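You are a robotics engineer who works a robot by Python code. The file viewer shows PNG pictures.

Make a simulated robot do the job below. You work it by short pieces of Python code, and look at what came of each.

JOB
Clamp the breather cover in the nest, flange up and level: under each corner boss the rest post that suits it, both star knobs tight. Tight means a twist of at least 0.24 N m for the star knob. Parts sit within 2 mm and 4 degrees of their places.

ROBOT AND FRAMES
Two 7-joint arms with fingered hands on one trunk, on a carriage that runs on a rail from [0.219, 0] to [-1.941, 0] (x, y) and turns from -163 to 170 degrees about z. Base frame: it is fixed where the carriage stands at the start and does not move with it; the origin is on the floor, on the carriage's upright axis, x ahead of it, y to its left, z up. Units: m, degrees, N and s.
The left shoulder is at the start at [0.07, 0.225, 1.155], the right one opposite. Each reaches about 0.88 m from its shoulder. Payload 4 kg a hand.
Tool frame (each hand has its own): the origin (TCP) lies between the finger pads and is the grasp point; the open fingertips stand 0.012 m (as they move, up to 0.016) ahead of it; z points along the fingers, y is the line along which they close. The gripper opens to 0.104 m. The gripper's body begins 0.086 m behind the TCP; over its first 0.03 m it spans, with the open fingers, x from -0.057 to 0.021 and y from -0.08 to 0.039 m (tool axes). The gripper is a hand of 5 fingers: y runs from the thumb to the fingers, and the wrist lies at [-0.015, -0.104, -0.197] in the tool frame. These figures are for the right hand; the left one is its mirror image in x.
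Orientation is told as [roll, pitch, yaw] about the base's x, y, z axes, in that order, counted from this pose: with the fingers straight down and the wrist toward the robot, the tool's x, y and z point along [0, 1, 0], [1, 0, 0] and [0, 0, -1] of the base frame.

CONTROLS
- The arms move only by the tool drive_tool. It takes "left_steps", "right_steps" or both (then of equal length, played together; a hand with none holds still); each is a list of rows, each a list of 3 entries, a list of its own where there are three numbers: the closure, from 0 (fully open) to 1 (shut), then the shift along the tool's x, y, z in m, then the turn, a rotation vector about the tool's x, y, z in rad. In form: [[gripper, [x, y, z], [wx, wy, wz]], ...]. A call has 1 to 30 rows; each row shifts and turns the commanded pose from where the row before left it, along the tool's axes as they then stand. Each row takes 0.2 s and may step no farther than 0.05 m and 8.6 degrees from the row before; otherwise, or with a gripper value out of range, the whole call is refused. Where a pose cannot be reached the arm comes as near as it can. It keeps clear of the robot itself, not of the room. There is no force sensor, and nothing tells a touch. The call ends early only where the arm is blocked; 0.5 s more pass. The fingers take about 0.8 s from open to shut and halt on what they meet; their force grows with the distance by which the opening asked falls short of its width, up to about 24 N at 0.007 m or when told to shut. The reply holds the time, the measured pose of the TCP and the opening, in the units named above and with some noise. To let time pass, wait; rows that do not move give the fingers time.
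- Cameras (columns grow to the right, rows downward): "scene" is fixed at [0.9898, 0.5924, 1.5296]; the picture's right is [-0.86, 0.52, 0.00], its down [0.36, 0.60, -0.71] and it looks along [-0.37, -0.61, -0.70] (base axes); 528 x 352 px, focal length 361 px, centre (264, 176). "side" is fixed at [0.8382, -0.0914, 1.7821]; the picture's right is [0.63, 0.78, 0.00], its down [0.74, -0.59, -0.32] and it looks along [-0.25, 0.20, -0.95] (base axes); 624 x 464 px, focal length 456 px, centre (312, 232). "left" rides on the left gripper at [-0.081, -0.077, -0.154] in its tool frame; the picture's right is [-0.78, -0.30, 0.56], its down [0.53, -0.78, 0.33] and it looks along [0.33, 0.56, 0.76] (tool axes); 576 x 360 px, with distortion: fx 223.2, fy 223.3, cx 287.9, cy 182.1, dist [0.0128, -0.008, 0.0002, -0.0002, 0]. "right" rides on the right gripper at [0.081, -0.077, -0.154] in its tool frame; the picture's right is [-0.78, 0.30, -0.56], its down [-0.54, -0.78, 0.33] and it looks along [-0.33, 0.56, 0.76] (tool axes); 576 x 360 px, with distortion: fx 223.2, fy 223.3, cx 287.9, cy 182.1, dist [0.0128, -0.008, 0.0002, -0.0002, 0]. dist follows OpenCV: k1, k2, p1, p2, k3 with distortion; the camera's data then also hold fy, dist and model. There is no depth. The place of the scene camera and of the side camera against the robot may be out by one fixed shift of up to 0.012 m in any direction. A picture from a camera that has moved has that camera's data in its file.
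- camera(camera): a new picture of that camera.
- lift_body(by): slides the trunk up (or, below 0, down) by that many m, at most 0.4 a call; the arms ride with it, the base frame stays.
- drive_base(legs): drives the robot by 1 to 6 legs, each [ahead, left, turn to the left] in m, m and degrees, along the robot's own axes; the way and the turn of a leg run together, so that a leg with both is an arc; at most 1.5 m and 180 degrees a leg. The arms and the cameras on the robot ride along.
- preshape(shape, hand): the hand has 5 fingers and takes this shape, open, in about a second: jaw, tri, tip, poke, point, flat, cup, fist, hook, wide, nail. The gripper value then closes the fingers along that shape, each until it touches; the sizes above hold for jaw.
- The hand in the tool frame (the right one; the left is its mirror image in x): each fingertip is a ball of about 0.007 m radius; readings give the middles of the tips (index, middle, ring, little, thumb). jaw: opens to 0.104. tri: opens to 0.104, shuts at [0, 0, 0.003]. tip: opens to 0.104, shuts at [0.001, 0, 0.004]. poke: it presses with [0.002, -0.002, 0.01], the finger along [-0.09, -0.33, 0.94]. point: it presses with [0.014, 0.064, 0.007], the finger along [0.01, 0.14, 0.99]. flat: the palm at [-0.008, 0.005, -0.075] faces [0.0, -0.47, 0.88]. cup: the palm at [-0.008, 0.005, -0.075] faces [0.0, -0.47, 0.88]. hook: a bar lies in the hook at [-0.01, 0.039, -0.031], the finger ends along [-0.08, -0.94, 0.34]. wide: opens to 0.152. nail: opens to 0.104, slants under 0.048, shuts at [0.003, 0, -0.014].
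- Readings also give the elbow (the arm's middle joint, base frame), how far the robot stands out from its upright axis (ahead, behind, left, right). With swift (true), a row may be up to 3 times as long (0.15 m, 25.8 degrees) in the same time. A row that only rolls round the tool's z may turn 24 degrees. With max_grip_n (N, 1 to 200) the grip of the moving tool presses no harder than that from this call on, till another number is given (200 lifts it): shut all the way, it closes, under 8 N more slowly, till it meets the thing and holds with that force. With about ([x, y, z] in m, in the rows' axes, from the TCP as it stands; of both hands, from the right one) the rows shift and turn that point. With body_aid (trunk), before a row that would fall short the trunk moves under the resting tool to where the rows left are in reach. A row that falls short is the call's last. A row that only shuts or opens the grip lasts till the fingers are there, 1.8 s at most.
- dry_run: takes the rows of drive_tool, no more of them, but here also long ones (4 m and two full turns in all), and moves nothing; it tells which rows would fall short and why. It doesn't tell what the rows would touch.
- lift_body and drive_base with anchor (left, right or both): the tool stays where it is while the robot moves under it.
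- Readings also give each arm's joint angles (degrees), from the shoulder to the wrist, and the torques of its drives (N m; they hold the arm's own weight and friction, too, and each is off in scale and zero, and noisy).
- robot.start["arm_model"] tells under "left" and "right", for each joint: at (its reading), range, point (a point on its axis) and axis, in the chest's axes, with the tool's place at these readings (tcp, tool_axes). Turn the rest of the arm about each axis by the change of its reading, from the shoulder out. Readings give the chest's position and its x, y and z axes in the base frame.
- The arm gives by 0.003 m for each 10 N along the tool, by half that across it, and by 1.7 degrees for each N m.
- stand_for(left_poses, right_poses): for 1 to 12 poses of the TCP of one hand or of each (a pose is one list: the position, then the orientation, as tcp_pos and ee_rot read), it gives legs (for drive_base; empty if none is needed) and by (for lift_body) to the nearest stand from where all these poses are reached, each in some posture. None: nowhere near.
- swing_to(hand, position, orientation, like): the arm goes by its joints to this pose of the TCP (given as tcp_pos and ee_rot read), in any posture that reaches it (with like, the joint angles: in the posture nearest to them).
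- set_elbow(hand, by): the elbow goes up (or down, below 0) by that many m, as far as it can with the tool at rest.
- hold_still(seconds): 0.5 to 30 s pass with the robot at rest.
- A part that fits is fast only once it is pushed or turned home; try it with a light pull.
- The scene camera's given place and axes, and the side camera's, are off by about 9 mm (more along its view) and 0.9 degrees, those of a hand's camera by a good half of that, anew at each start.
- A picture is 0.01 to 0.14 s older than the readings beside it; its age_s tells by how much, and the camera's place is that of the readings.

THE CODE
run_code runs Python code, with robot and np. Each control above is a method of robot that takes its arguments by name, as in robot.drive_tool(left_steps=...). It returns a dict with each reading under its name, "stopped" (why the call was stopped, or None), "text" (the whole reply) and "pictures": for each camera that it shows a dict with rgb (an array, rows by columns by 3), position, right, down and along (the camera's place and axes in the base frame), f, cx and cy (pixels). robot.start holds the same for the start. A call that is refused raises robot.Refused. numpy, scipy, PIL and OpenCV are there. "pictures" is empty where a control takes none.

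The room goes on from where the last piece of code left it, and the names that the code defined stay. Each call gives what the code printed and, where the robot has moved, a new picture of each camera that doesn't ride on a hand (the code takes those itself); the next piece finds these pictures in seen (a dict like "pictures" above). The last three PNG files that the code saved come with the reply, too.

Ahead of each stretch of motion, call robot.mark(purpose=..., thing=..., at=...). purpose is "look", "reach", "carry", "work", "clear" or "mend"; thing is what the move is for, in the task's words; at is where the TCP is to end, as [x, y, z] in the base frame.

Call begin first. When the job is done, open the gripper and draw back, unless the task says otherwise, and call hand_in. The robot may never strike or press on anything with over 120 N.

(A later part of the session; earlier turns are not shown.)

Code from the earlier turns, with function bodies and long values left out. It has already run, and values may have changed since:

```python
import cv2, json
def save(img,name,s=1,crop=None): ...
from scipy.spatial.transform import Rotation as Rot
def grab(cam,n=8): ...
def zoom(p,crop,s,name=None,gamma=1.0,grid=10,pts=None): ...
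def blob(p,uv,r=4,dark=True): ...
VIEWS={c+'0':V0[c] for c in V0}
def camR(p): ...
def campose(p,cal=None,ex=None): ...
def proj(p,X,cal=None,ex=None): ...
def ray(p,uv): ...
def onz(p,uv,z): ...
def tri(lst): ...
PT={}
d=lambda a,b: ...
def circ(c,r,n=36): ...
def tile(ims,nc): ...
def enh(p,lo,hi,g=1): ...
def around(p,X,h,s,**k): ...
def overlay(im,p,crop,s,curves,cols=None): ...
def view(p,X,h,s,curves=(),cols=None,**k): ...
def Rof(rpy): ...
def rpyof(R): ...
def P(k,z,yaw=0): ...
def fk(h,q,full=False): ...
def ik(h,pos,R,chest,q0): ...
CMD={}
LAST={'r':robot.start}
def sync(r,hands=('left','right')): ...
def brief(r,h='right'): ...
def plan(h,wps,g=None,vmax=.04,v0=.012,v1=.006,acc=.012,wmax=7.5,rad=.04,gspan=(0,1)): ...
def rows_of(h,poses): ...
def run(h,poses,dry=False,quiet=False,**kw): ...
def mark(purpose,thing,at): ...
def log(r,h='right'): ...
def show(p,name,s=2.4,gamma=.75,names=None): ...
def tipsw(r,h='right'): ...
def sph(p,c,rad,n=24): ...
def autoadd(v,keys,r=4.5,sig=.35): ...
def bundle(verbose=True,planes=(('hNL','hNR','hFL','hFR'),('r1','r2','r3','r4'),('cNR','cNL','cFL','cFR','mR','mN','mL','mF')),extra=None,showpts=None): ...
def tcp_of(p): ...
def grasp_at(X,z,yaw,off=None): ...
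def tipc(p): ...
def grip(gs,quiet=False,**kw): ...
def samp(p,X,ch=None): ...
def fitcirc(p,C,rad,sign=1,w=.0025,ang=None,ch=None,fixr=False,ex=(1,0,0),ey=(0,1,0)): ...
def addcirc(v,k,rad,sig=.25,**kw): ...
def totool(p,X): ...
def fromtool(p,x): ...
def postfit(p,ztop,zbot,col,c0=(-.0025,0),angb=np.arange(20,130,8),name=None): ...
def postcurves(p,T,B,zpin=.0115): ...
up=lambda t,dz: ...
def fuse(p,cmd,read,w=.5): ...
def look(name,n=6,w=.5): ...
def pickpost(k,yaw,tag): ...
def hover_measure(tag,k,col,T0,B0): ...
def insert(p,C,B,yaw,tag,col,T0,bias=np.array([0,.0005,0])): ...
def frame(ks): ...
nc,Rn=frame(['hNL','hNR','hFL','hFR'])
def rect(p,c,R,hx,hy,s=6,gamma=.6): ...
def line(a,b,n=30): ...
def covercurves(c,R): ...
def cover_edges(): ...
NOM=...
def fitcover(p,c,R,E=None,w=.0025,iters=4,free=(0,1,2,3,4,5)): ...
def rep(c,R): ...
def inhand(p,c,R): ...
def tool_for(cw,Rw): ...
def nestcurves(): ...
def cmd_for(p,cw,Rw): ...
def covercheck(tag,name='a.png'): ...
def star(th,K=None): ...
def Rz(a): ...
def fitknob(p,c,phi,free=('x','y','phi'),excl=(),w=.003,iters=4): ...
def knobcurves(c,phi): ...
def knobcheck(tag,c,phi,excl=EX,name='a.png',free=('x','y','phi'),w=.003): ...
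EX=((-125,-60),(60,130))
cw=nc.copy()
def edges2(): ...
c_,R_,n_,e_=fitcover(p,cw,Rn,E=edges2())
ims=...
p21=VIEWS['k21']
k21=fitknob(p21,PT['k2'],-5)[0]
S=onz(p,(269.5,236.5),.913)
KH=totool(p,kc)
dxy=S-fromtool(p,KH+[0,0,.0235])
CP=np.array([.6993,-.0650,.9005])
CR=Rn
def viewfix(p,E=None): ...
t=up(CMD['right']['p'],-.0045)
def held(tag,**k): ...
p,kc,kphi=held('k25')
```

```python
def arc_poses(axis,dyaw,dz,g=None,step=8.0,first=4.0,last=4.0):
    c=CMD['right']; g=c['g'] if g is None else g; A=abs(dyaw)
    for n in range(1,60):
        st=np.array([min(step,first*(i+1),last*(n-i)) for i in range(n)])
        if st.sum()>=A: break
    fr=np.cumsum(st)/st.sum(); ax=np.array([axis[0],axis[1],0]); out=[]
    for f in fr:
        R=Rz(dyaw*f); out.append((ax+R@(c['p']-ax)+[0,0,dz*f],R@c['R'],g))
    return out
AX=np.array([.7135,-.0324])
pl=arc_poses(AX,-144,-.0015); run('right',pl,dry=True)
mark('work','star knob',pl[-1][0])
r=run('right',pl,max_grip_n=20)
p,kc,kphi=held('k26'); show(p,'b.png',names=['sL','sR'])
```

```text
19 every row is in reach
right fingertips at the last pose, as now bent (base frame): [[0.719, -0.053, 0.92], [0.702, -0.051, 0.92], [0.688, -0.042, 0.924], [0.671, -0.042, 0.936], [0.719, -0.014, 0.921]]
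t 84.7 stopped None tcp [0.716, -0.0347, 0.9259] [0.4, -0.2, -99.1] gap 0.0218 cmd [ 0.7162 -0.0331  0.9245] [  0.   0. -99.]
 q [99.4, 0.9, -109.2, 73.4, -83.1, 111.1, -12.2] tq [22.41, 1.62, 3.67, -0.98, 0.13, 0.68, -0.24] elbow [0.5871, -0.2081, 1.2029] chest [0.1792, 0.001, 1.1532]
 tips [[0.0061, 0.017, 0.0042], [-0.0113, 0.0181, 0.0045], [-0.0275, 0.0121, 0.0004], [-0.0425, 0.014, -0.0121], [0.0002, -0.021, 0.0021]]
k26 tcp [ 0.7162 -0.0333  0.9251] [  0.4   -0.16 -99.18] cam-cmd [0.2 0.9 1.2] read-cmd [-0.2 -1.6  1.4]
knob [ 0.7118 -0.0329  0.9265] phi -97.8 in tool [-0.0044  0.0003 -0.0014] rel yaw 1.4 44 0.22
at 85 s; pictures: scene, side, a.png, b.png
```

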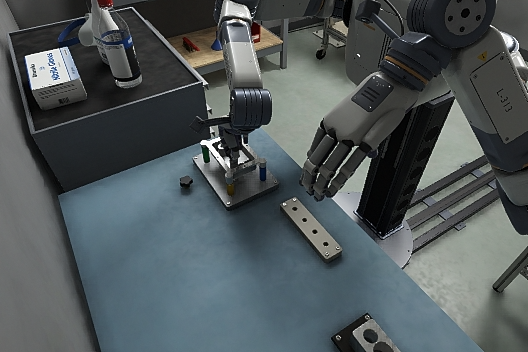

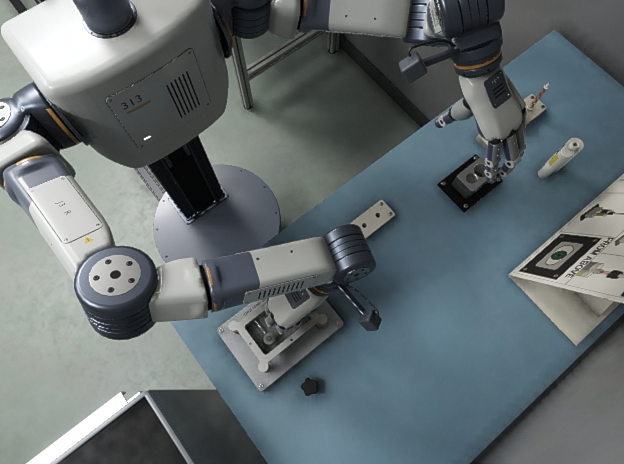

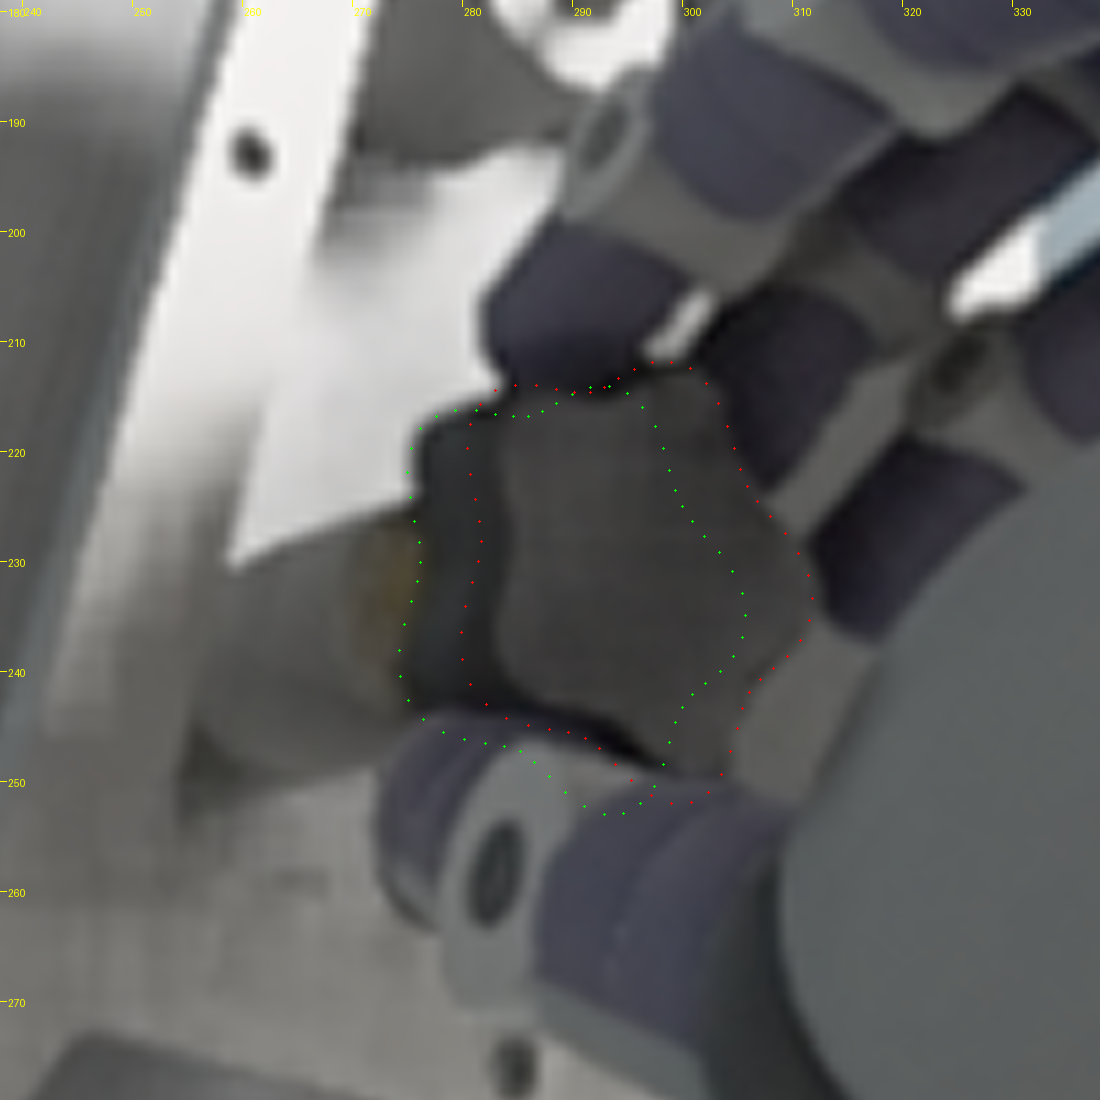

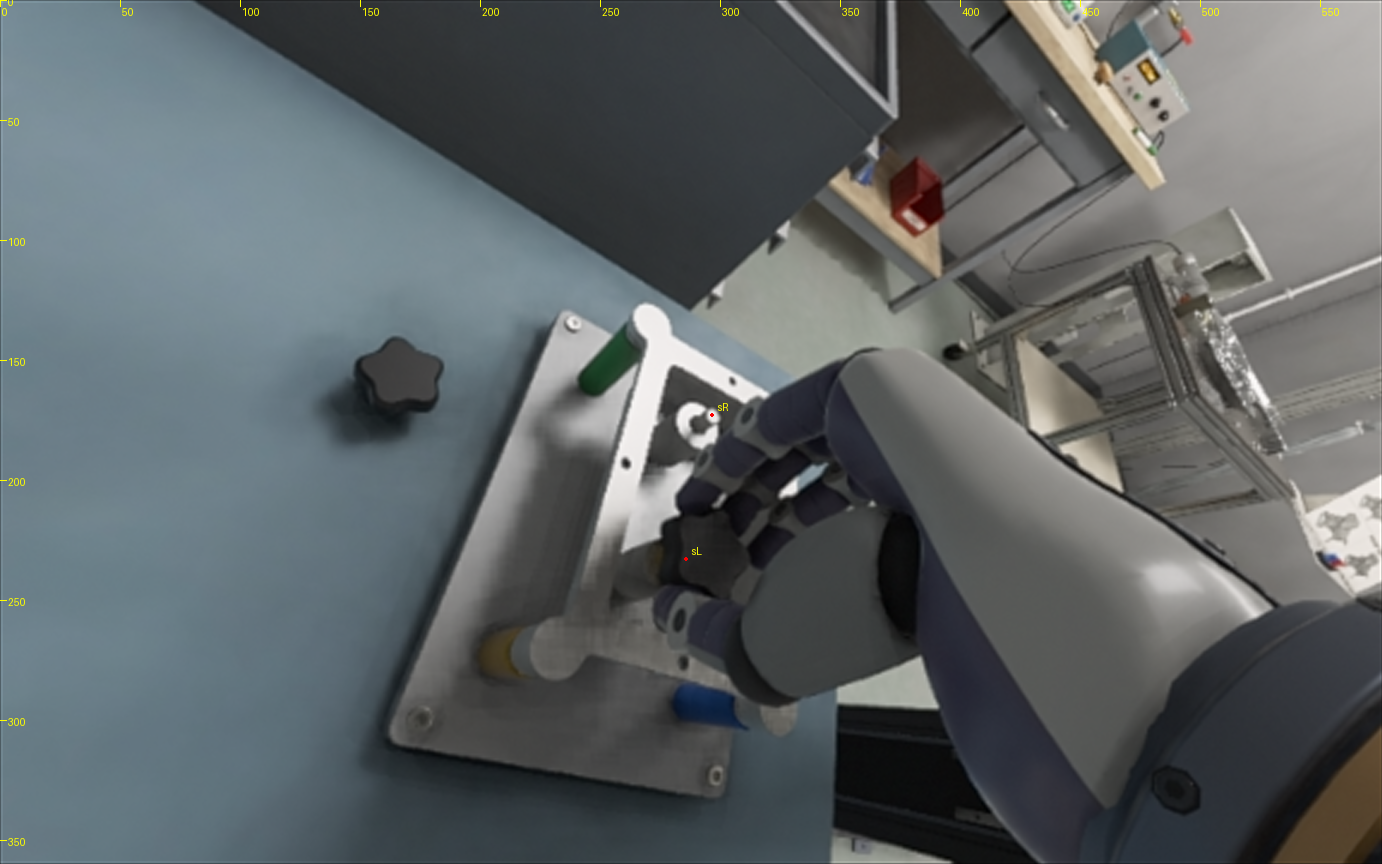

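```python
HP=np.array([(276,214),(280,188),(298,166),(345,144),(365,139),(388,139),(576,240),(576,360),(405,360),(382,283),(325,306),(298,296),(272,288),(259,270),(261,248),(268,240),(267,213)],np.float32)
def edges_vis(p,skip=()):
    E=[]
    def arc(k,r,a0,a1,st=12,sg=1):
        for a in np.radians(np.arange(a0,a1,st)):
            n=np.array([np.cos(a),np.sin(a),0]); E.append((np.array([*NOM[k],0])/1000+r*n,n*sg,k))
    for k,a in (('cNL',135),('cFL',45),('cFR',-45),('cNR',-135)): arc(k,.0096,a-108,a+109)
    for k in('mL','mN','mR','mF'): arc(k,.0024,0,360,30,-1)
    for k in ('tL','tR'):
        if k not in skip: arc(k,.011,0,360,15)
    for s in (1,-1):
        for x in np.arange(-32,33,6): E.append((np.array([x/1000,s*.0703,0]),np.array([0,s,0.]),'o'))
        for x in np.arange(-26,27,6): E.append((np.array([x/1000,s*.057,0]),np.array([0,-s,0.]),'i'))
        for y in np.arange(-54,55,6): E.append((np.array([s*.0475,y/1000,0]),np.array([s,0,0.]),'o'))
        for y in np.arange(-48,49,6): E.append((np.array([s*.035,y/1000,0]),np.array([-s,0,0.]),'i'))
    o_=campose(p)[1]; out=[]
    for x,n,k in E:
        W=CP+CR@x; uv=proj(p,W)[0]
        if not(4<uv[0]<p['rgb'].shape[1]-4 and 4<uv[1]<p['rgb'].shape[0]-4): continue
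        if p['cam']=='right' and cv2.pointPolygonTest(HP,(float(uv[0]),float(uv[1])),False)>=0: continue
        if k[0]!='m' and (CR@n)@(o_-W)>0: continue
        out.append((x,n,k))
    return out
def fixview(p,skip=('tL',)):
    p['ex']=np.zeros(6)
    c_,R_,n_,e_=fitcover(p,CP,CR,E=edges_vis(p,skip),free=(0,1,2)); p['ex']=np.concatenate([CP-c_,np.zeros(3)])
    p['tcpv']=p['tcp']+p['ex'][:3]; return np.round((CP-c_)*1000,1),n_,round(e_,2)
def knobz(p,k,phi,z0=.928,excl=EX,skip=('tL',)):
    f=fixview(p,skip)
    c_,ph,K,n_,e_=fitknob(p,[*PT[k][:2],z0],phi,free=('z','phi'),excl=excl)
    c2,ph2,K,n2,e2=fitknob(p,c_,ph,free=('x','y','z','phi'),excl=excl)
    print('fix',f,'hand',np.round(p['tcpv'],4),'| knob z',round(c_[2],4),'phi',round(ph,1),n_,round(e_,2),'| free',np.round(c2,4),round(ph2,1),round(e2,2)); return c_,ph
for v,ph in (('k24',45),('k25',45),('k26',-99)): knobz(VIEWS[v],'sL',ph)
```

```text
fix (array([-0.1, -0. , -0.4]), 98, np.float64(0.08)) hand [ 0.7116 -0.0302  0.9299] | knob z 0.9316 phi 46.3 51 0.15 | free [ 0.7138 -0.0324  0.9313] 46.1 0.11
fix (array([-0.1, -0.3,  0.1]), 95, np.float64(0.1)) hand [ 0.7118 -0.0302  0.9269] | knob z 0.9295 phi 45.6 51 0.15 | free [ 0.7143 -0.0326  0.9286] 45.6 0.14
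fix (array([1.3, 0.3, 0.3]), 72, np.float64(0.29)) hand [ 0.7176 -0.033   0.9254] | knob z 0.9275 phi -97.9 44 0.19 | free [ 0.7145 -0.0319  0.9291] -97.5 0.1
at 85 s; pictures: none, as the robot has not moved
```

```python
def windback(axis,dyaw,g,step=18):
    pl=arc_poses(axis,dyaw,0,g,step=step,first=8,last=8); c=CMD['right']
    ab=c['R'].T@(np.array([axis[0],axis[1],c['p'][2]])-c['p'])
    rows=[]; R=c['R']
    for q,Q,gg in pl:
        rows.append([float(gg),[0,0,0],[0,0,float(Rot.from_matrix(R.T@Q).as_rotvec()[2])]]); R=Q
    r=robot.drive_tool(right_steps=rows,about=[float(x) for x in ab])
    CMD['right']=dict(p=pl[-1][0],R=pl[-1][1],g=g)
    if r['stopped']: print('STOPPED',r['text']); sync(r,['right'])
    brief(r); return r
mark('reach','star knob',arc_poses(AX,144,0)[-1][0])
grip([.55],quiet=True)
pa=look('k27'); knobz(pa,'sL',-98,excl=())
r=windback(AX,145.5,.55)
p=look('k28'); kc,kphi=knobz(p,'sL',46,excl=())
print('in tool',np.round(p['Rt'].T@(kc-p['tcpv']),4))
tile([view(q,kc,42,8,knobcurves(kc,kphi),gamma=.55) for q in (pa,p)],2).save('a.png')
```

```text
k27 tcp [ 0.7163 -0.0338  0.9245] [ 1.800e-01 -5.000e-02 -9.902e+01] cam-cmd [-0.1 -1.1 -0.4] read-cmd [ 0.2 -1.8  0.3]
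fix (array([ 0.3, -0.4, -1.3]), 74, np.float64(0.24)) hand [ 0.7166 -0.0342  0.9232] | knob z 0.9283 phi -96.6 84 0.18 | free [ 0.7139 -0.0324  0.9287] -96.6 0.18
t 88.3 stopped None tcp [0.7118, -0.0326, 0.9247] [-0.3, 0.1, 46.9] gap 0.0471 cmd [ 0.7116 -0.0303  0.9245] [ 0.   0.  46.5]
 q [111.7, 30.9, -122.9, 109.2, -104.3, 32.8, -138.6] tq [22.83, -0.05, 6.62, -1.63, -0.31, -0.74, -0.29] elbow [0.535, -0.3865, 1.2571] chest [0.1797, -0.0006, 1.1542]
 tips [[0.0065, 0.0301, 0.0033], [-0.0103, 0.0301, 0.0035], [-0.0268, 0.0317, -0.0004], [-0.0425, 0.0334, -0.0113], [-0.0002, -0.0321, 0.0036]]
k28 tcp [ 0.7119 -0.031   0.9245] [-0.26  0.09 46.84] cam-cmd [ 0.9 -0.2 -0. ] read-cmd [ 0.2 -2.3  0.2]
fix (array([-0.9, -0. , -0.5]), 95, np.float64(0.19)) hand [ 0.711 -0.031  0.924] | knob z 0.9288 phi 48.0 84 0.12 | free [ 0.7134 -0.0324  0.9291] 47.9 0.09
in tool [-0.0029  0.0006 -0.0048]
at 88 s; pictures: scene, side, a.png
```

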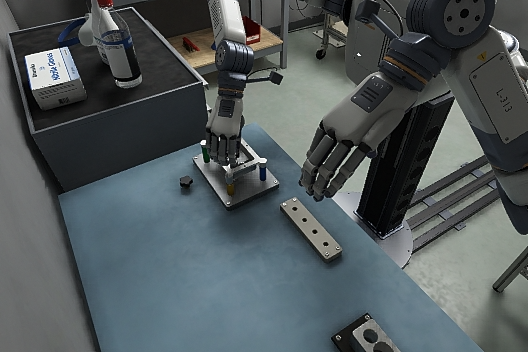

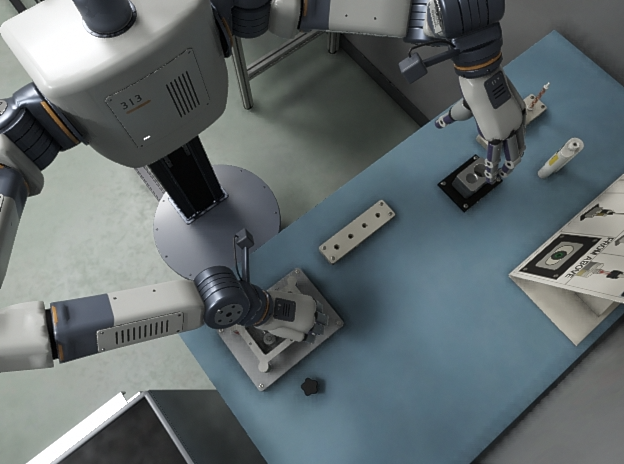

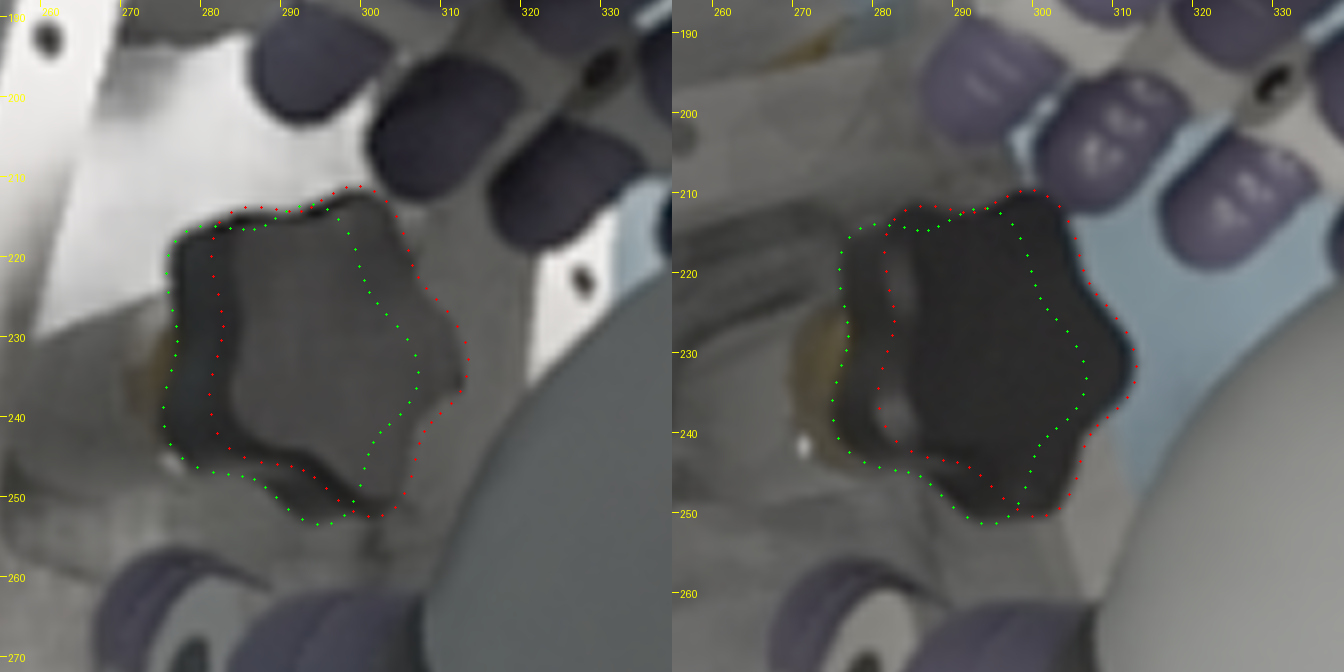

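```python
def stroke(axis,dyaw,press=.0012,step=12,first=5,last=5,quiet=False,**kw):
    c=CMD['right']; ab=c['R'].T@(np.array([axis[0],axis[1],c['p'][2]])-c['p'])
    pl=arc_poses(axis,dyaw,0,step=step,first=first,last=last); rows=[]; R=c['R']
    for i,(q,Q,gg) in enumerate(pl):
        rows.append([float(gg),[0,0,float(press) if i==0 else 0],[0,0,float(Rot.from_matrix(R.T@Q).as_rotvec()[2])]]); R=Q
    r=robot.drive_tool(right_steps=rows,about=[float(x) for x in ab],**kw)
    CMD['right']=dict(p=pl[-1][0]-[0,0,press],R=pl[-1][1],g=c['g'])
    if r['stopped']: print('STOPPED',r['text']); sync(r,['right'])
    LAST['r']=r
    if not quiet: brief(r)
    return r
def regrip(p,kc,kphi,n=20,dz=-.003,axoff=(-.0028,-.0002)):
    """small trim onto the seen knob while the fingers start to close; returns the axis in command coordinates"""
    c=CMD['right']; dy=(kphi-rpyof(p['Rt'])[2]+36)%72-36; R=Rz(dy)@c['R']
    kcmd=c['p']+(kc-p['tcpv']); t=kcmd-R@np.array([*axoff,0])+[0,0,dz]
    print('trim',np.round((t-c['p'])*1000,1),round(dy,1))
    run('right',[(t,R,.6)],quiet=True); grip([1.0],quiet=True,max_grip_n=n); return kcmd[:2]
mark('work','star knob',arc_poses(AX,-144,0)[-1][0])
ax=regrip(p,kc,kphi); print(ax)
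r=stroke(AX,-144,press=.0015)
p=look('k29'); kc,kphi=knobz(p,'sL',rpyof(p['Rt'])[2])
view(p,kc,42,10,knobcurves(kc,kphi),gamma=.55).save('a.png')
```

```text
trim [0.6 0.5 1.8] 1.1
[ 0.71417512 -0.0318174 ]
t 93.9 stopped None tcp [0.7162, -0.0334, 0.9249] [0.2, 0.1, -96.3] gap 0.0225 cmd [ 0.7161 -0.0338  0.9248] [  0.    0.  -96.4]
 q [102.2, -0.1, -114.0, 74.6, -80.1, 106.6, -14.5] tq [24.32, 3.23, 3.55, -1.03, -0.32, 1.63, -0.12] elbow [0.5839, -0.2037, 1.2187] chest [0.1808, 0.0009, 1.1574]
 tips [[0.0062, 0.0189, 0.0039], [-0.0113, 0.0184, 0.0033], [-0.0269, 0.0145, 0.0003], [-0.0431, 0.0153, -0.0118], [-0.0005, -0.0204, 0.0035]]
k29 tcp [ 0.7159 -0.0332  0.9247] [ 1.60e-01  6.00e-02 -9.64e+01] cam-cmd [-0.7  2.1 -0.4] read-cmd [0.1 0.4 0.1]
fix (array([ 0.9,  1.3, -1. ]), 72, np.float64(0.18)) hand [ 0.7168 -0.0319  0.9237] | knob z 0.9277 phi -98.1 47 0.12 | free [ 0.7135 -0.0324  0.9277] -98.0 0.12
at 94 s; pictures: scene, side, a.png
```

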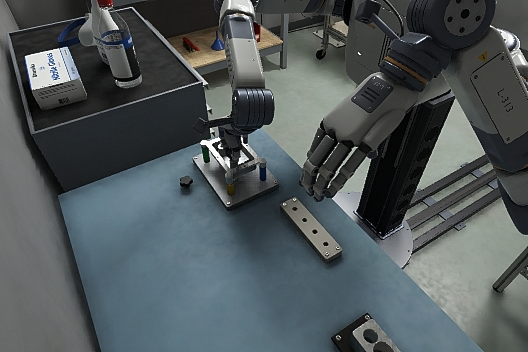

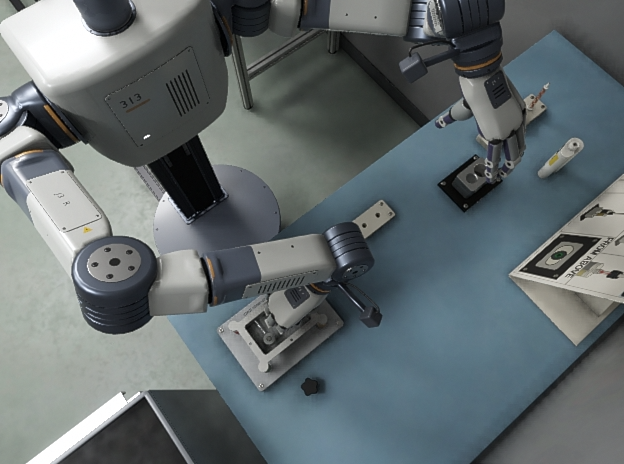

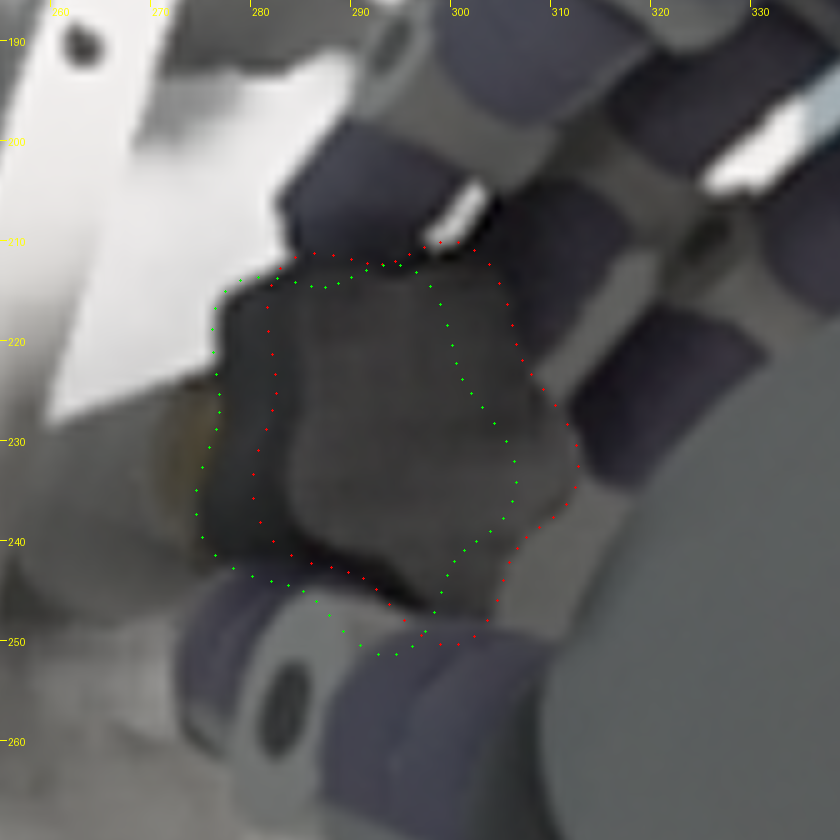

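```python
AXO=np.array([-.0028,-.0002,0])
def rewind(k,axis,kphi,ztop,lobes=2,skip=('tL',),tag='kw'):
    c=CMD['right']; yaw=rpyof(c['R'])[2]; dy=(kphi-yaw+36)%72-36+72*lobes
    Rn_=Rz(dy)@c['R']; tend=np.array([axis[0],axis[1],ztop-.0025])-Rn_@AXO
    mark('reach','star knob',tend)
    t0=np.array([axis[0],axis[1],ztop-.0025])-c['R']@AXO
    run('right',[(c['p'],c['R'],.55)],quiet=True)
    # first row trims the place, the rest only roll about the stud
    pl=arc_poses(axis,dy,0,step=17,first=7,last=7); rows=[]; R=c['R']
    for i,(q,Q,gg) in enumerate(pl):
        rows.append([.55,[float(x) for x in c['R'].T@(t0-c['p'])] if i==0 else [0,0,0],[0,0,float(Rot.from_matrix(R.T@Q).as_rotvec()[2])]]); R=Q
    r=robot.drive_tool(right_steps=rows,about=[float(x) for x in AXO]); LAST['r']=r
    CMD['right']=dict(p=tend,R=Rn_,g=.55)
    if r['stopped']: print('STOPPED',r['text']); sync(r,['right'])
    p=look(tag); kc,ph=knobz(p,k,rpyof(Rn_)[2],z0=ztop,excl=(),skip=skip)
    print('  open: knob in tool',np.round(p['Rt'].T@(kc-p['tcpv']),4),'rel',round(ph-rpyof(p['Rt'])[2],1))
    return p,kc,ph
def turn(k,axis,dyaw,ztop,press,skip=('tL',),tag='kt',rel0=0,**kw):
    mark('work','star knob',arc_poses(axis,dyaw,0)[-1][0])
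    r=stroke(axis,dyaw,press=press,quiet=True,**kw); p=look(tag); yaw=rpyof(p['Rt'])[2]
    kc,ph=knobz(p,k,yaw+rel0,z0=ztop,skip=skip)
    print('  turned: yaw cmd',round(rpyof(CMD['right']['R'])[2],1),'yaw',round(yaw,1),'rel',round(ph-yaw,1),'tq',r['right_joint torques'],'q',r['right_joint angles'],'gap',r['right_finger_gap']); print('  tips',r['right_fingertips'])
    return p,kc,ph
pw,kc,kphi=rewind('sL',AX,kphi,kc[2])
grip([1.0],quiet=True,max_grip_n=20)
p,kc,kphi=turn('sL',AX,-144,kc[2],.0012)
tile([view(q,kc,42,8,knobcurves(kc,kphi),gamma=.55) for q in (pw,p)],2).save('a.png')
```

```text
kw tcp [ 0.7112 -0.0305  0.9252] [-0.17 -0.09 46.19] cam-cmd [-0.6  0.7  0.1] read-cmd [-0.9 -1.1 -0.1]
fix (array([ 0.3, -0.8, -1.1]), 95, np.float64(0.1)) hand [ 0.7115 -0.0312  0.9241] | knob z 0.9285 phi 47.2 84 0.09 | free [ 0.7138 -0.0326  0.9282] 47.3 0.11
  open: knob in tool [-0.0023  0.0005 -0.0044] rel 1.0
kt tcp [ 0.7158 -0.0327  0.9239] [ 8.000e-02 -2.900e-01 -9.785e+01] cam-cmd [-0.4  1.7 -0.7] read-cmd [-1.3 -0.2  0.3]
fix (array([ 2.1,  1.1, -0.1]), 74, np.float64(0.51)) hand [ 0.7179 -0.0316  0.9238] | knob z 0.9255 phi -95.7 42 0.37 | free [ 0.7154 -0.0313  0.9288] -95.6 0.12
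  turned: yaw cmd -98.1 yaw -97.8 rel 2.2 tq [25.27, 2.77, 4.34, -2.34, -0.79, 1.45, -0.09] q [102.1, -0.3, -113.7, 73.7, -79.5, 107.6, -13.7] gap 0.0211
  tips [[0.0059, 0.0181, 0.0045], [-0.0104, 0.0185, 0.0035], [-0.0277, 0.0125, -0.0003], [-0.0418, 0.0142, -0.0122], [-0.0005, -0.0206, 0.0026]]
at 102 s; pictures: scene, side, a.png
```

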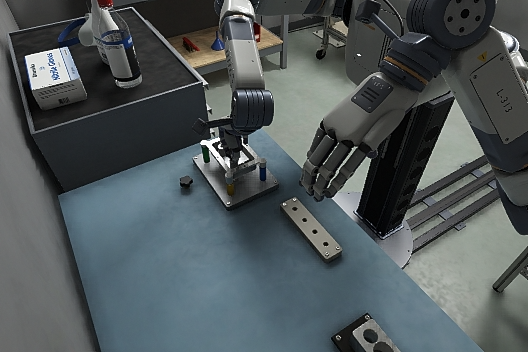

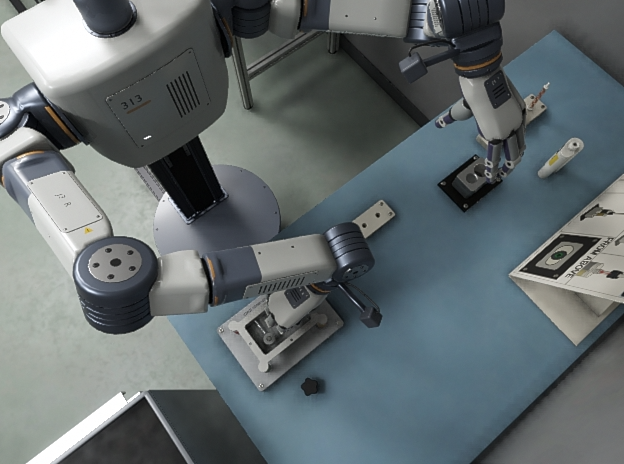

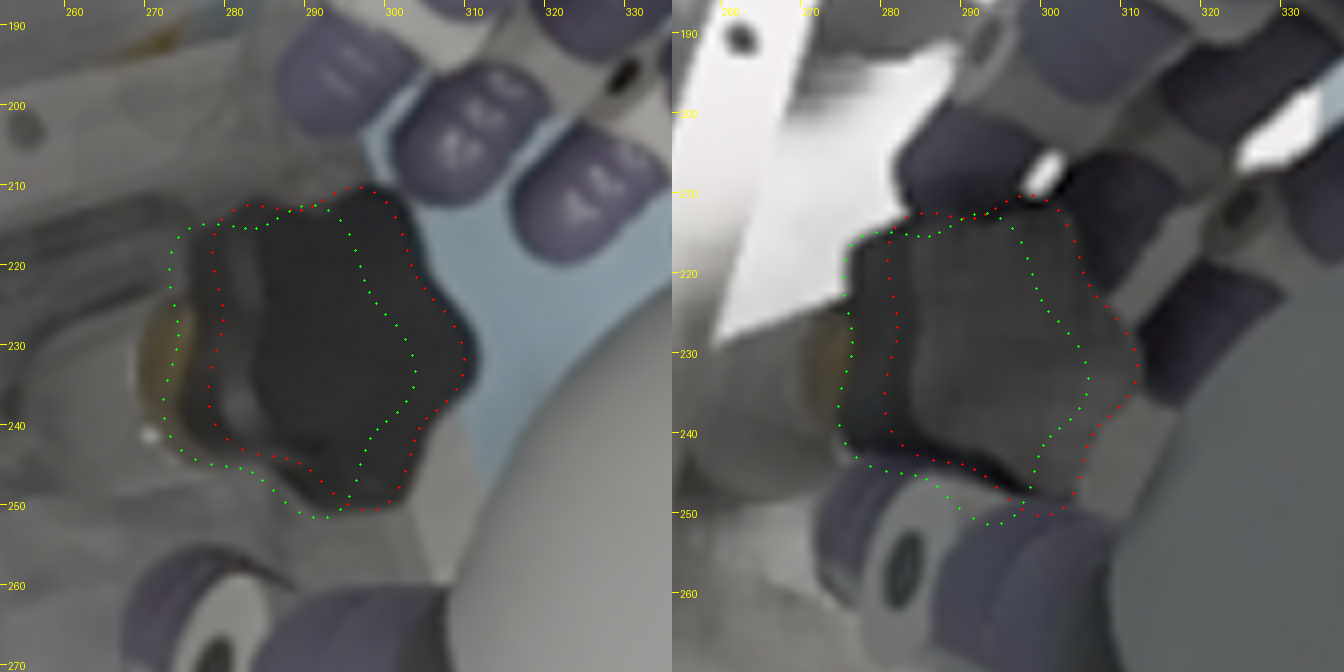

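```python
KW={'k28':VIEWS['k28'],'kw2':VIEWS['kw']}
for v in ('k25','k28','kw','kt','k29','k26'):
    q=VIEWS[v]; q['ex']=np.zeros(6); c_,R_,n_,e_=fitcover(q,CP,CR,E=edges_vis(q,('tL',))); print(v,rep(c_,R_),n_,round(e_,2))
show(VIEWS['kw'],'a.png',names=['sL','sR','r1','r2','r3','r4'])
rect(VIEWS['r5'],nc,Rn,95,125,5).save('b.png')
```

```text
k25 (array([ 0.6994, -0.0647,  0.9004]), array([-0.05,  0.07, -0.05])) 95 0.1
k28 (array([ 0.7001, -0.0649,  0.9011]), array([-0.08,  0.14,  0.3 ])) 95 0.09
kw (array([ 0.699 , -0.0642,  0.9016]), array([ 0.02, -0.02,  0.  ])) 95 0.09
kt (array([ 0.6979, -0.0649,  0.901 ]), array([-0.26, -0.04, -1.3 ])) 74 0.17
k29 (array([ 0.6984, -0.0661,  0.9013]), array([-0.21, -0.03, -0.23])) 71 0.11
k26 (array([ 0.6983, -0.0648,  0.9002]), array([-0.29, -0.14, -0.58])) 71 0.16
at 102 s; pictures: a.png, b.png
```

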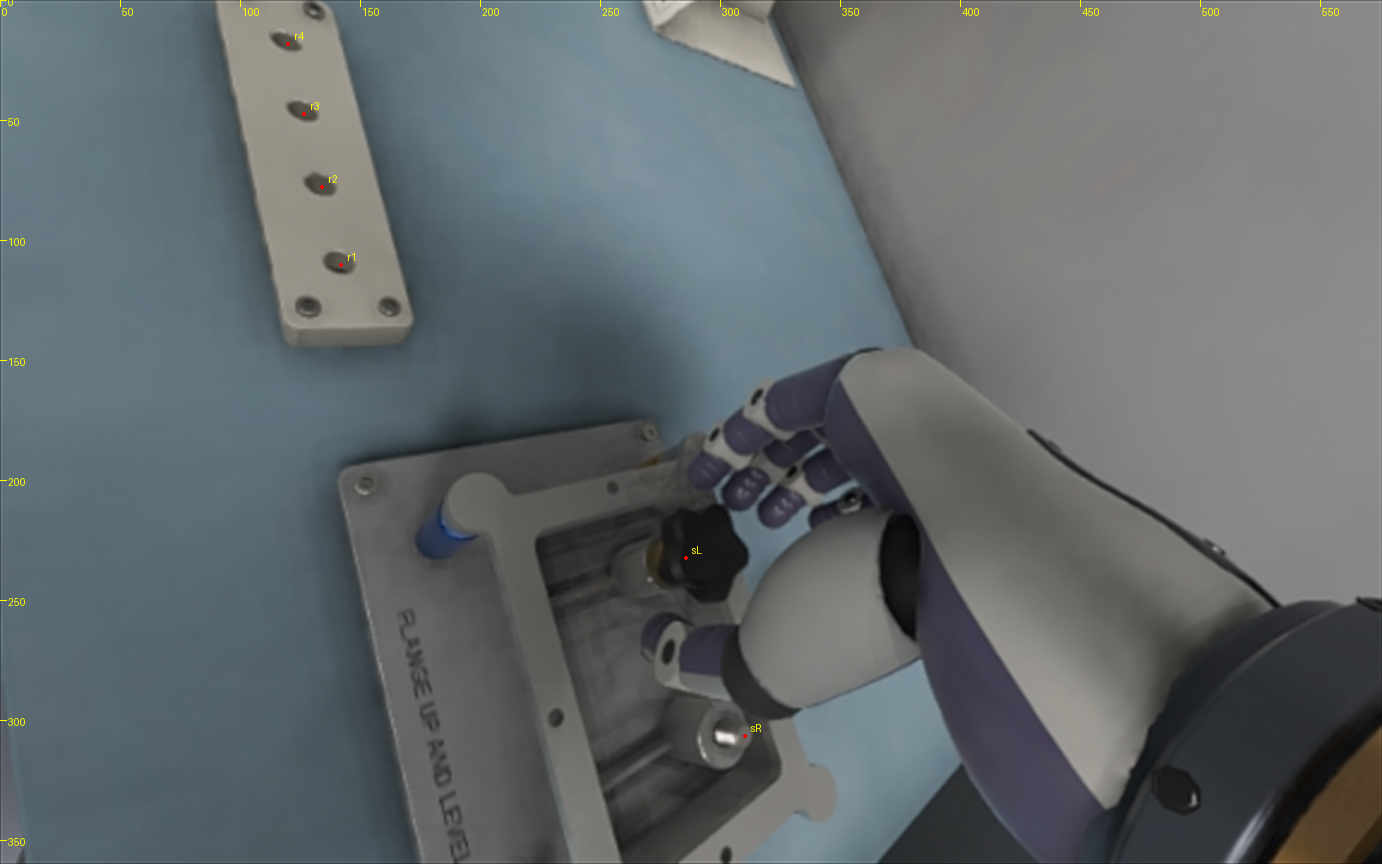

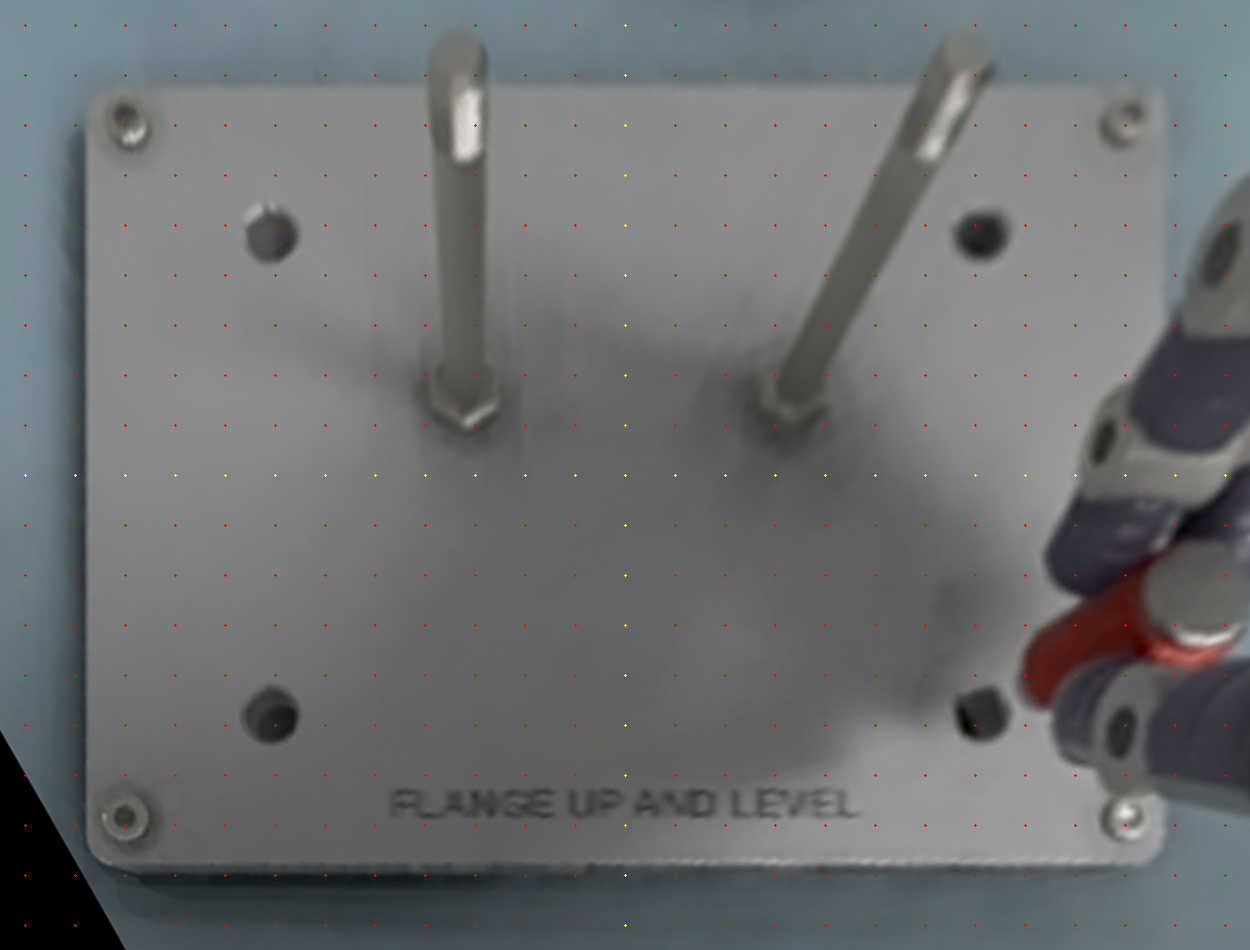

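```python
def plate_edges(p):
    E=[]
    for s in (1,-1):
        for x in np.arange(-68,69,6): E.append((np.array([x/1000,s*.1077,0]),np.array([0,s,0.]),'o'))
        for y in np.arange(-98,99,6): E.append((np.array([s*.0775,y/1000,0]),np.array([s,0,0.]),'o'))
    o_=campose(p)[1]; out=[]
    for x,n,k in E:
        W=nc+Rn@x; uv=proj(p,W)[0]
        if not(4<uv[0]<572 and 4<uv[1]<356) or cv2.pointPolygonTest(HP,(float(uv[0]),float(uv[1])),False)>=0: continue
        hid=False
        for z in (.85,.87,.885,.9):
            Y=Rn.T@(W+(o_-W)*(z-W[2])/(o_[2]-W[2])-nc)
            if z>.86 and abs(Y[0])<.052 and abs(Y[1])<.075: hid=True
            if np.hypot(abs(Y[0])-.048,abs(Y[1])-.071)<.014: hid=True
        if not hid: out.append((x,n,k))
    return out
def platefix(p,free=(0,1,2,5)):
    p['ex']=np.zeros(6); E=plate_edges(p); c_,R_,n_,e_=fitcover(p,nc,Rn,E=E,free=free)
    dR=Rn@R_.T; o_=campose(p)[1]; o2=nc+dR@(o_-c_); p['ex']=np.concatenate([o2-o_,Rot.from_matrix(dR).as_rotvec()]); p['tcpv']=nc+dR@(p['tcp']-c_)
    return np.round((nc-c_)*1000,1),round(np.degrees(p['ex'][5]),2),n_,round(e_,2)
for v,ph in (('k24',46),('k25',46),('k28',47),('kw',47),('k26',-98),('k27',-97),('k29',-98),('kt',-96)):
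    q=VIEWS[v]; f=platefix(q,(0,1,5))
    c_,R_,n_,e_=fitcover(q,CP,CR,E=edges_vis(q,('tL',)))
    ex=() if v in('k28','kw','k27') else EX
    k1_,ph1,K,n1,e1=fitknob(q,[*PT['sL'][:2],.928],ph,free=('z','phi'),excl=ex)
    print(v,f,'cover',rep(c_,R_),'knob z',round(k1_[2],4),round(ph1,1),round(e1,2))
q=VIEWS['kt']; crop4=(150,110,350,345)
im=zoom(q,crop4,5.5,None,.7,grid=20); overlay(im,q,crop4,5.5,[nc+np.array([e[0] for e in plate_edges(q)])@Rn.T],['red']); overlay(im,q,crop4,5.5,covercurves(CP,CR),['lime']).save('a.png')
```

```text
k24 (array([ 0.7, -0.8,  0. ]), np.float64(-0.14), 46, np.float64(0.08)) cover (array([ 0.7   , -0.0658,  0.901 ]), array([ 0.08,  0.1 , -0.12])) knob z 0.9336 46.6 0.39
k25 (array([ 0.7, -0.8,  0. ]), np.float64(-0.08), 45, np.float64(0.08)) cover (array([ 0.7001, -0.0655,  0.9003]), array([-0.03,  0.05, -0.14])) knob z 0.9309 45.2 0.32
k28 (array([-0.1, -0.8,  0. ]), np.float64(-0.41), 45, np.float64(0.09)) cover (array([ 0.7   , -0.0657,  0.9011]), array([-0.08,  0.14, -0.11])) knob z 0.9307 47.3 0.52
kw (array([ 1. , -1.7,  0. ]), np.float64(-0.07), 46, np.float64(0.09)) cover (array([ 0.7   , -0.0659,  0.9016]), array([ 0.04, -0.06, -0.07])) knob z 0.9305 46.2 0.68
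k26 (array([ 0.4, -0.7,  0. ]), np.float64(0.51), 61, np.float64(0.07)) cover (array([ 0.6987, -0.0655,  0.9002]), array([-0.28, -0.15, -0.09])) knob z 0.9292 -96.7 0.14
k27 (array([ 0.1, -1.3,  0. ]), np.float64(0.05), 61, np.float64(0.07)) cover (array([ 0.6991, -0.0658,  0.9017]), array([-0.16, -0.  , -0.2 ])) knob z 0.9305 -97.6 0.51
k29 (array([0.7, 0.5, 0. ]), np.float64(0.08), 61, np.float64(0.09)) cover (array([ 0.6991, -0.0656,  0.9013]), array([-0.23, -0.01, -0.15])) knob z 0.9292 -97.1 0.27
kt (array([ 1. , -0.8,  0. ]), np.float64(1.25), 61, np.float64(0.07)) cover (array([ 0.6989, -0.0657,  0.9011]), array([-0.24,  0.01, -0.08])) knob z 0.9287 -94.0 0.18
at 102 s; pictures: a.png
```

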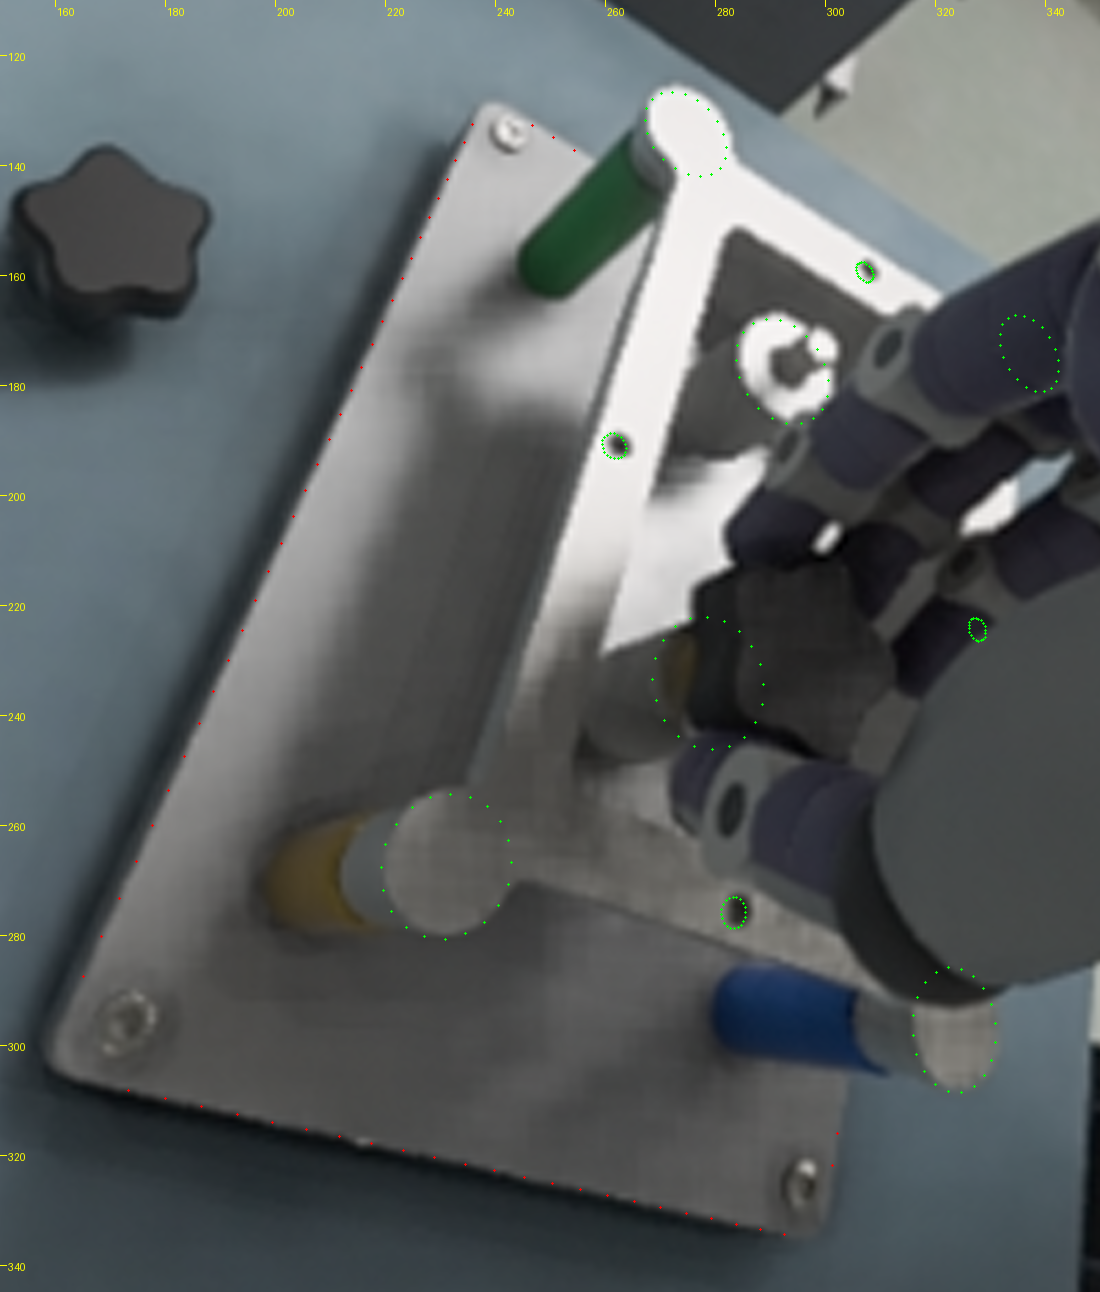

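```python
def fixview(p,skip=('tL',),free=(0,1,2,3,4,5)):
    p['ex']=np.zeros(6); c_,R_,n_,e_=fitcover(p,CP,CR,E=edges_vis(p,skip),free=free)
    dR=CR@R_.T; o_=campose(p)[1]; o2=CP+dR@(o_-c_); p['ex']=np.concatenate([o2-o_,Rot.from_matrix(dR).as_rotvec()]); p['tcpv']=CP+dR@(p['tcp']-c_)
    p['yawv']=rpyof(dR@p['Rt'])[2]
    return np.round((CP-c_)*1000,1),np.round(np.degrees(p['ex'][3:]),2),round(e_,2)
for v,ph in (('k24',46),('k25',46),('k28',47),('kw',47),('k26',-98),('k27',-97),('k29',-98),('kt',-96)):
    print(v,end=' '); knobz(VIEWS[v],'sL',ph,excl=() if v in('k28','kw','k27') else EX)
ims=[]
for v in ('k25','k28','kw','k26','k29','kt'):
    q=VIEWS[v]; ims.append(view(enh(q,10,130,.8),np.array([*PT['sL'][:2],.9]),20,11,[circ([*PT['sL'][:2],.9005],.011,30),circ([*PT['sL'][:2],.905],.008,24)],grid=5))
tile(ims,3).save('a.png')
```

```text
k24 fix (array([-0. , -0. , -0.5]), array([-0.05, -0.14, -0.07]), np.float64(0.09)) hand [ 0.7116 -0.0302  0.9297] | knob z 0.9315 phi 46.3 51 0.14 | free [ 0.7137 -0.0324  0.9313] 46.1 0.11
k25 fix (array([-0.1, -0.3,  0.1]), array([ 0.05, -0.07,  0.  ]), np.float64(0.1)) hand [ 0.7117 -0.0302  0.927 ] | knob z 0.9296 phi 45.6 51 0.16 | free [ 0.7142 -0.0326  0.9287] 45.6 0.14
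k28 fix (array([-0.8, -0.1, -0.6]), array([ 0.08, -0.14, -0.35]), np.float64(0.09)) hand [ 0.7112 -0.0311  0.924 ] | knob z 0.9291 phi 47.5 84 0.09 | free [ 0.7136 -0.0325  0.9291] 47.5 0.09
kw fix (array([ 0.3, -0.8, -1.1]), array([-0.02,  0.02, -0.05]), np.float64(0.09)) hand [ 0.7116 -0.0312  0.9241] | knob z 0.9285 phi 47.2 84 0.1 | free [ 0.7138 -0.0326  0.9282] 47.3 0.11
k26 fix (array([ 1. , -0.2,  0.3]), array([0.29, 0.14, 0.53]), np.float64(0.16)) hand [ 0.717  -0.0335  0.9256] | knob z 0.9286 phi -96.9 43 0.12 | free [ 0.714  -0.0324  0.9293] -96.8 0.1
k27 fix (array([ 0.3, -0.5, -1.2]), array([ 0.16, -0.03,  0.19]), np.float64(0.16)) hand [ 0.7164 -0.0343  0.9234] | knob z 0.9288 phi -96.4 84 0.2 | free [ 0.7138 -0.0326  0.9289] -96.4 0.18
k29 fix (array([ 0.9,  1.1, -0.8]), array([0.21, 0.03, 0.18]), np.float64(0.11)) hand [ 0.7167 -0.0321  0.924 ] | knob z 0.9282 phi -97.7 47 0.13 | free [ 0.7134 -0.0326  0.928 ] -97.8 0.12
kt fix (array([ 1.4, -0.1, -0.5]), array([0.27, 0.03, 1.25]), np.float64(0.17)) hand [ 0.7165 -0.0325  0.9236] | knob z 0.9277 phi -94.3 41 0.17 | free [ 0.714  -0.0322  0.9285] -94.2 0.12
at 102 s; pictures: a.png
```

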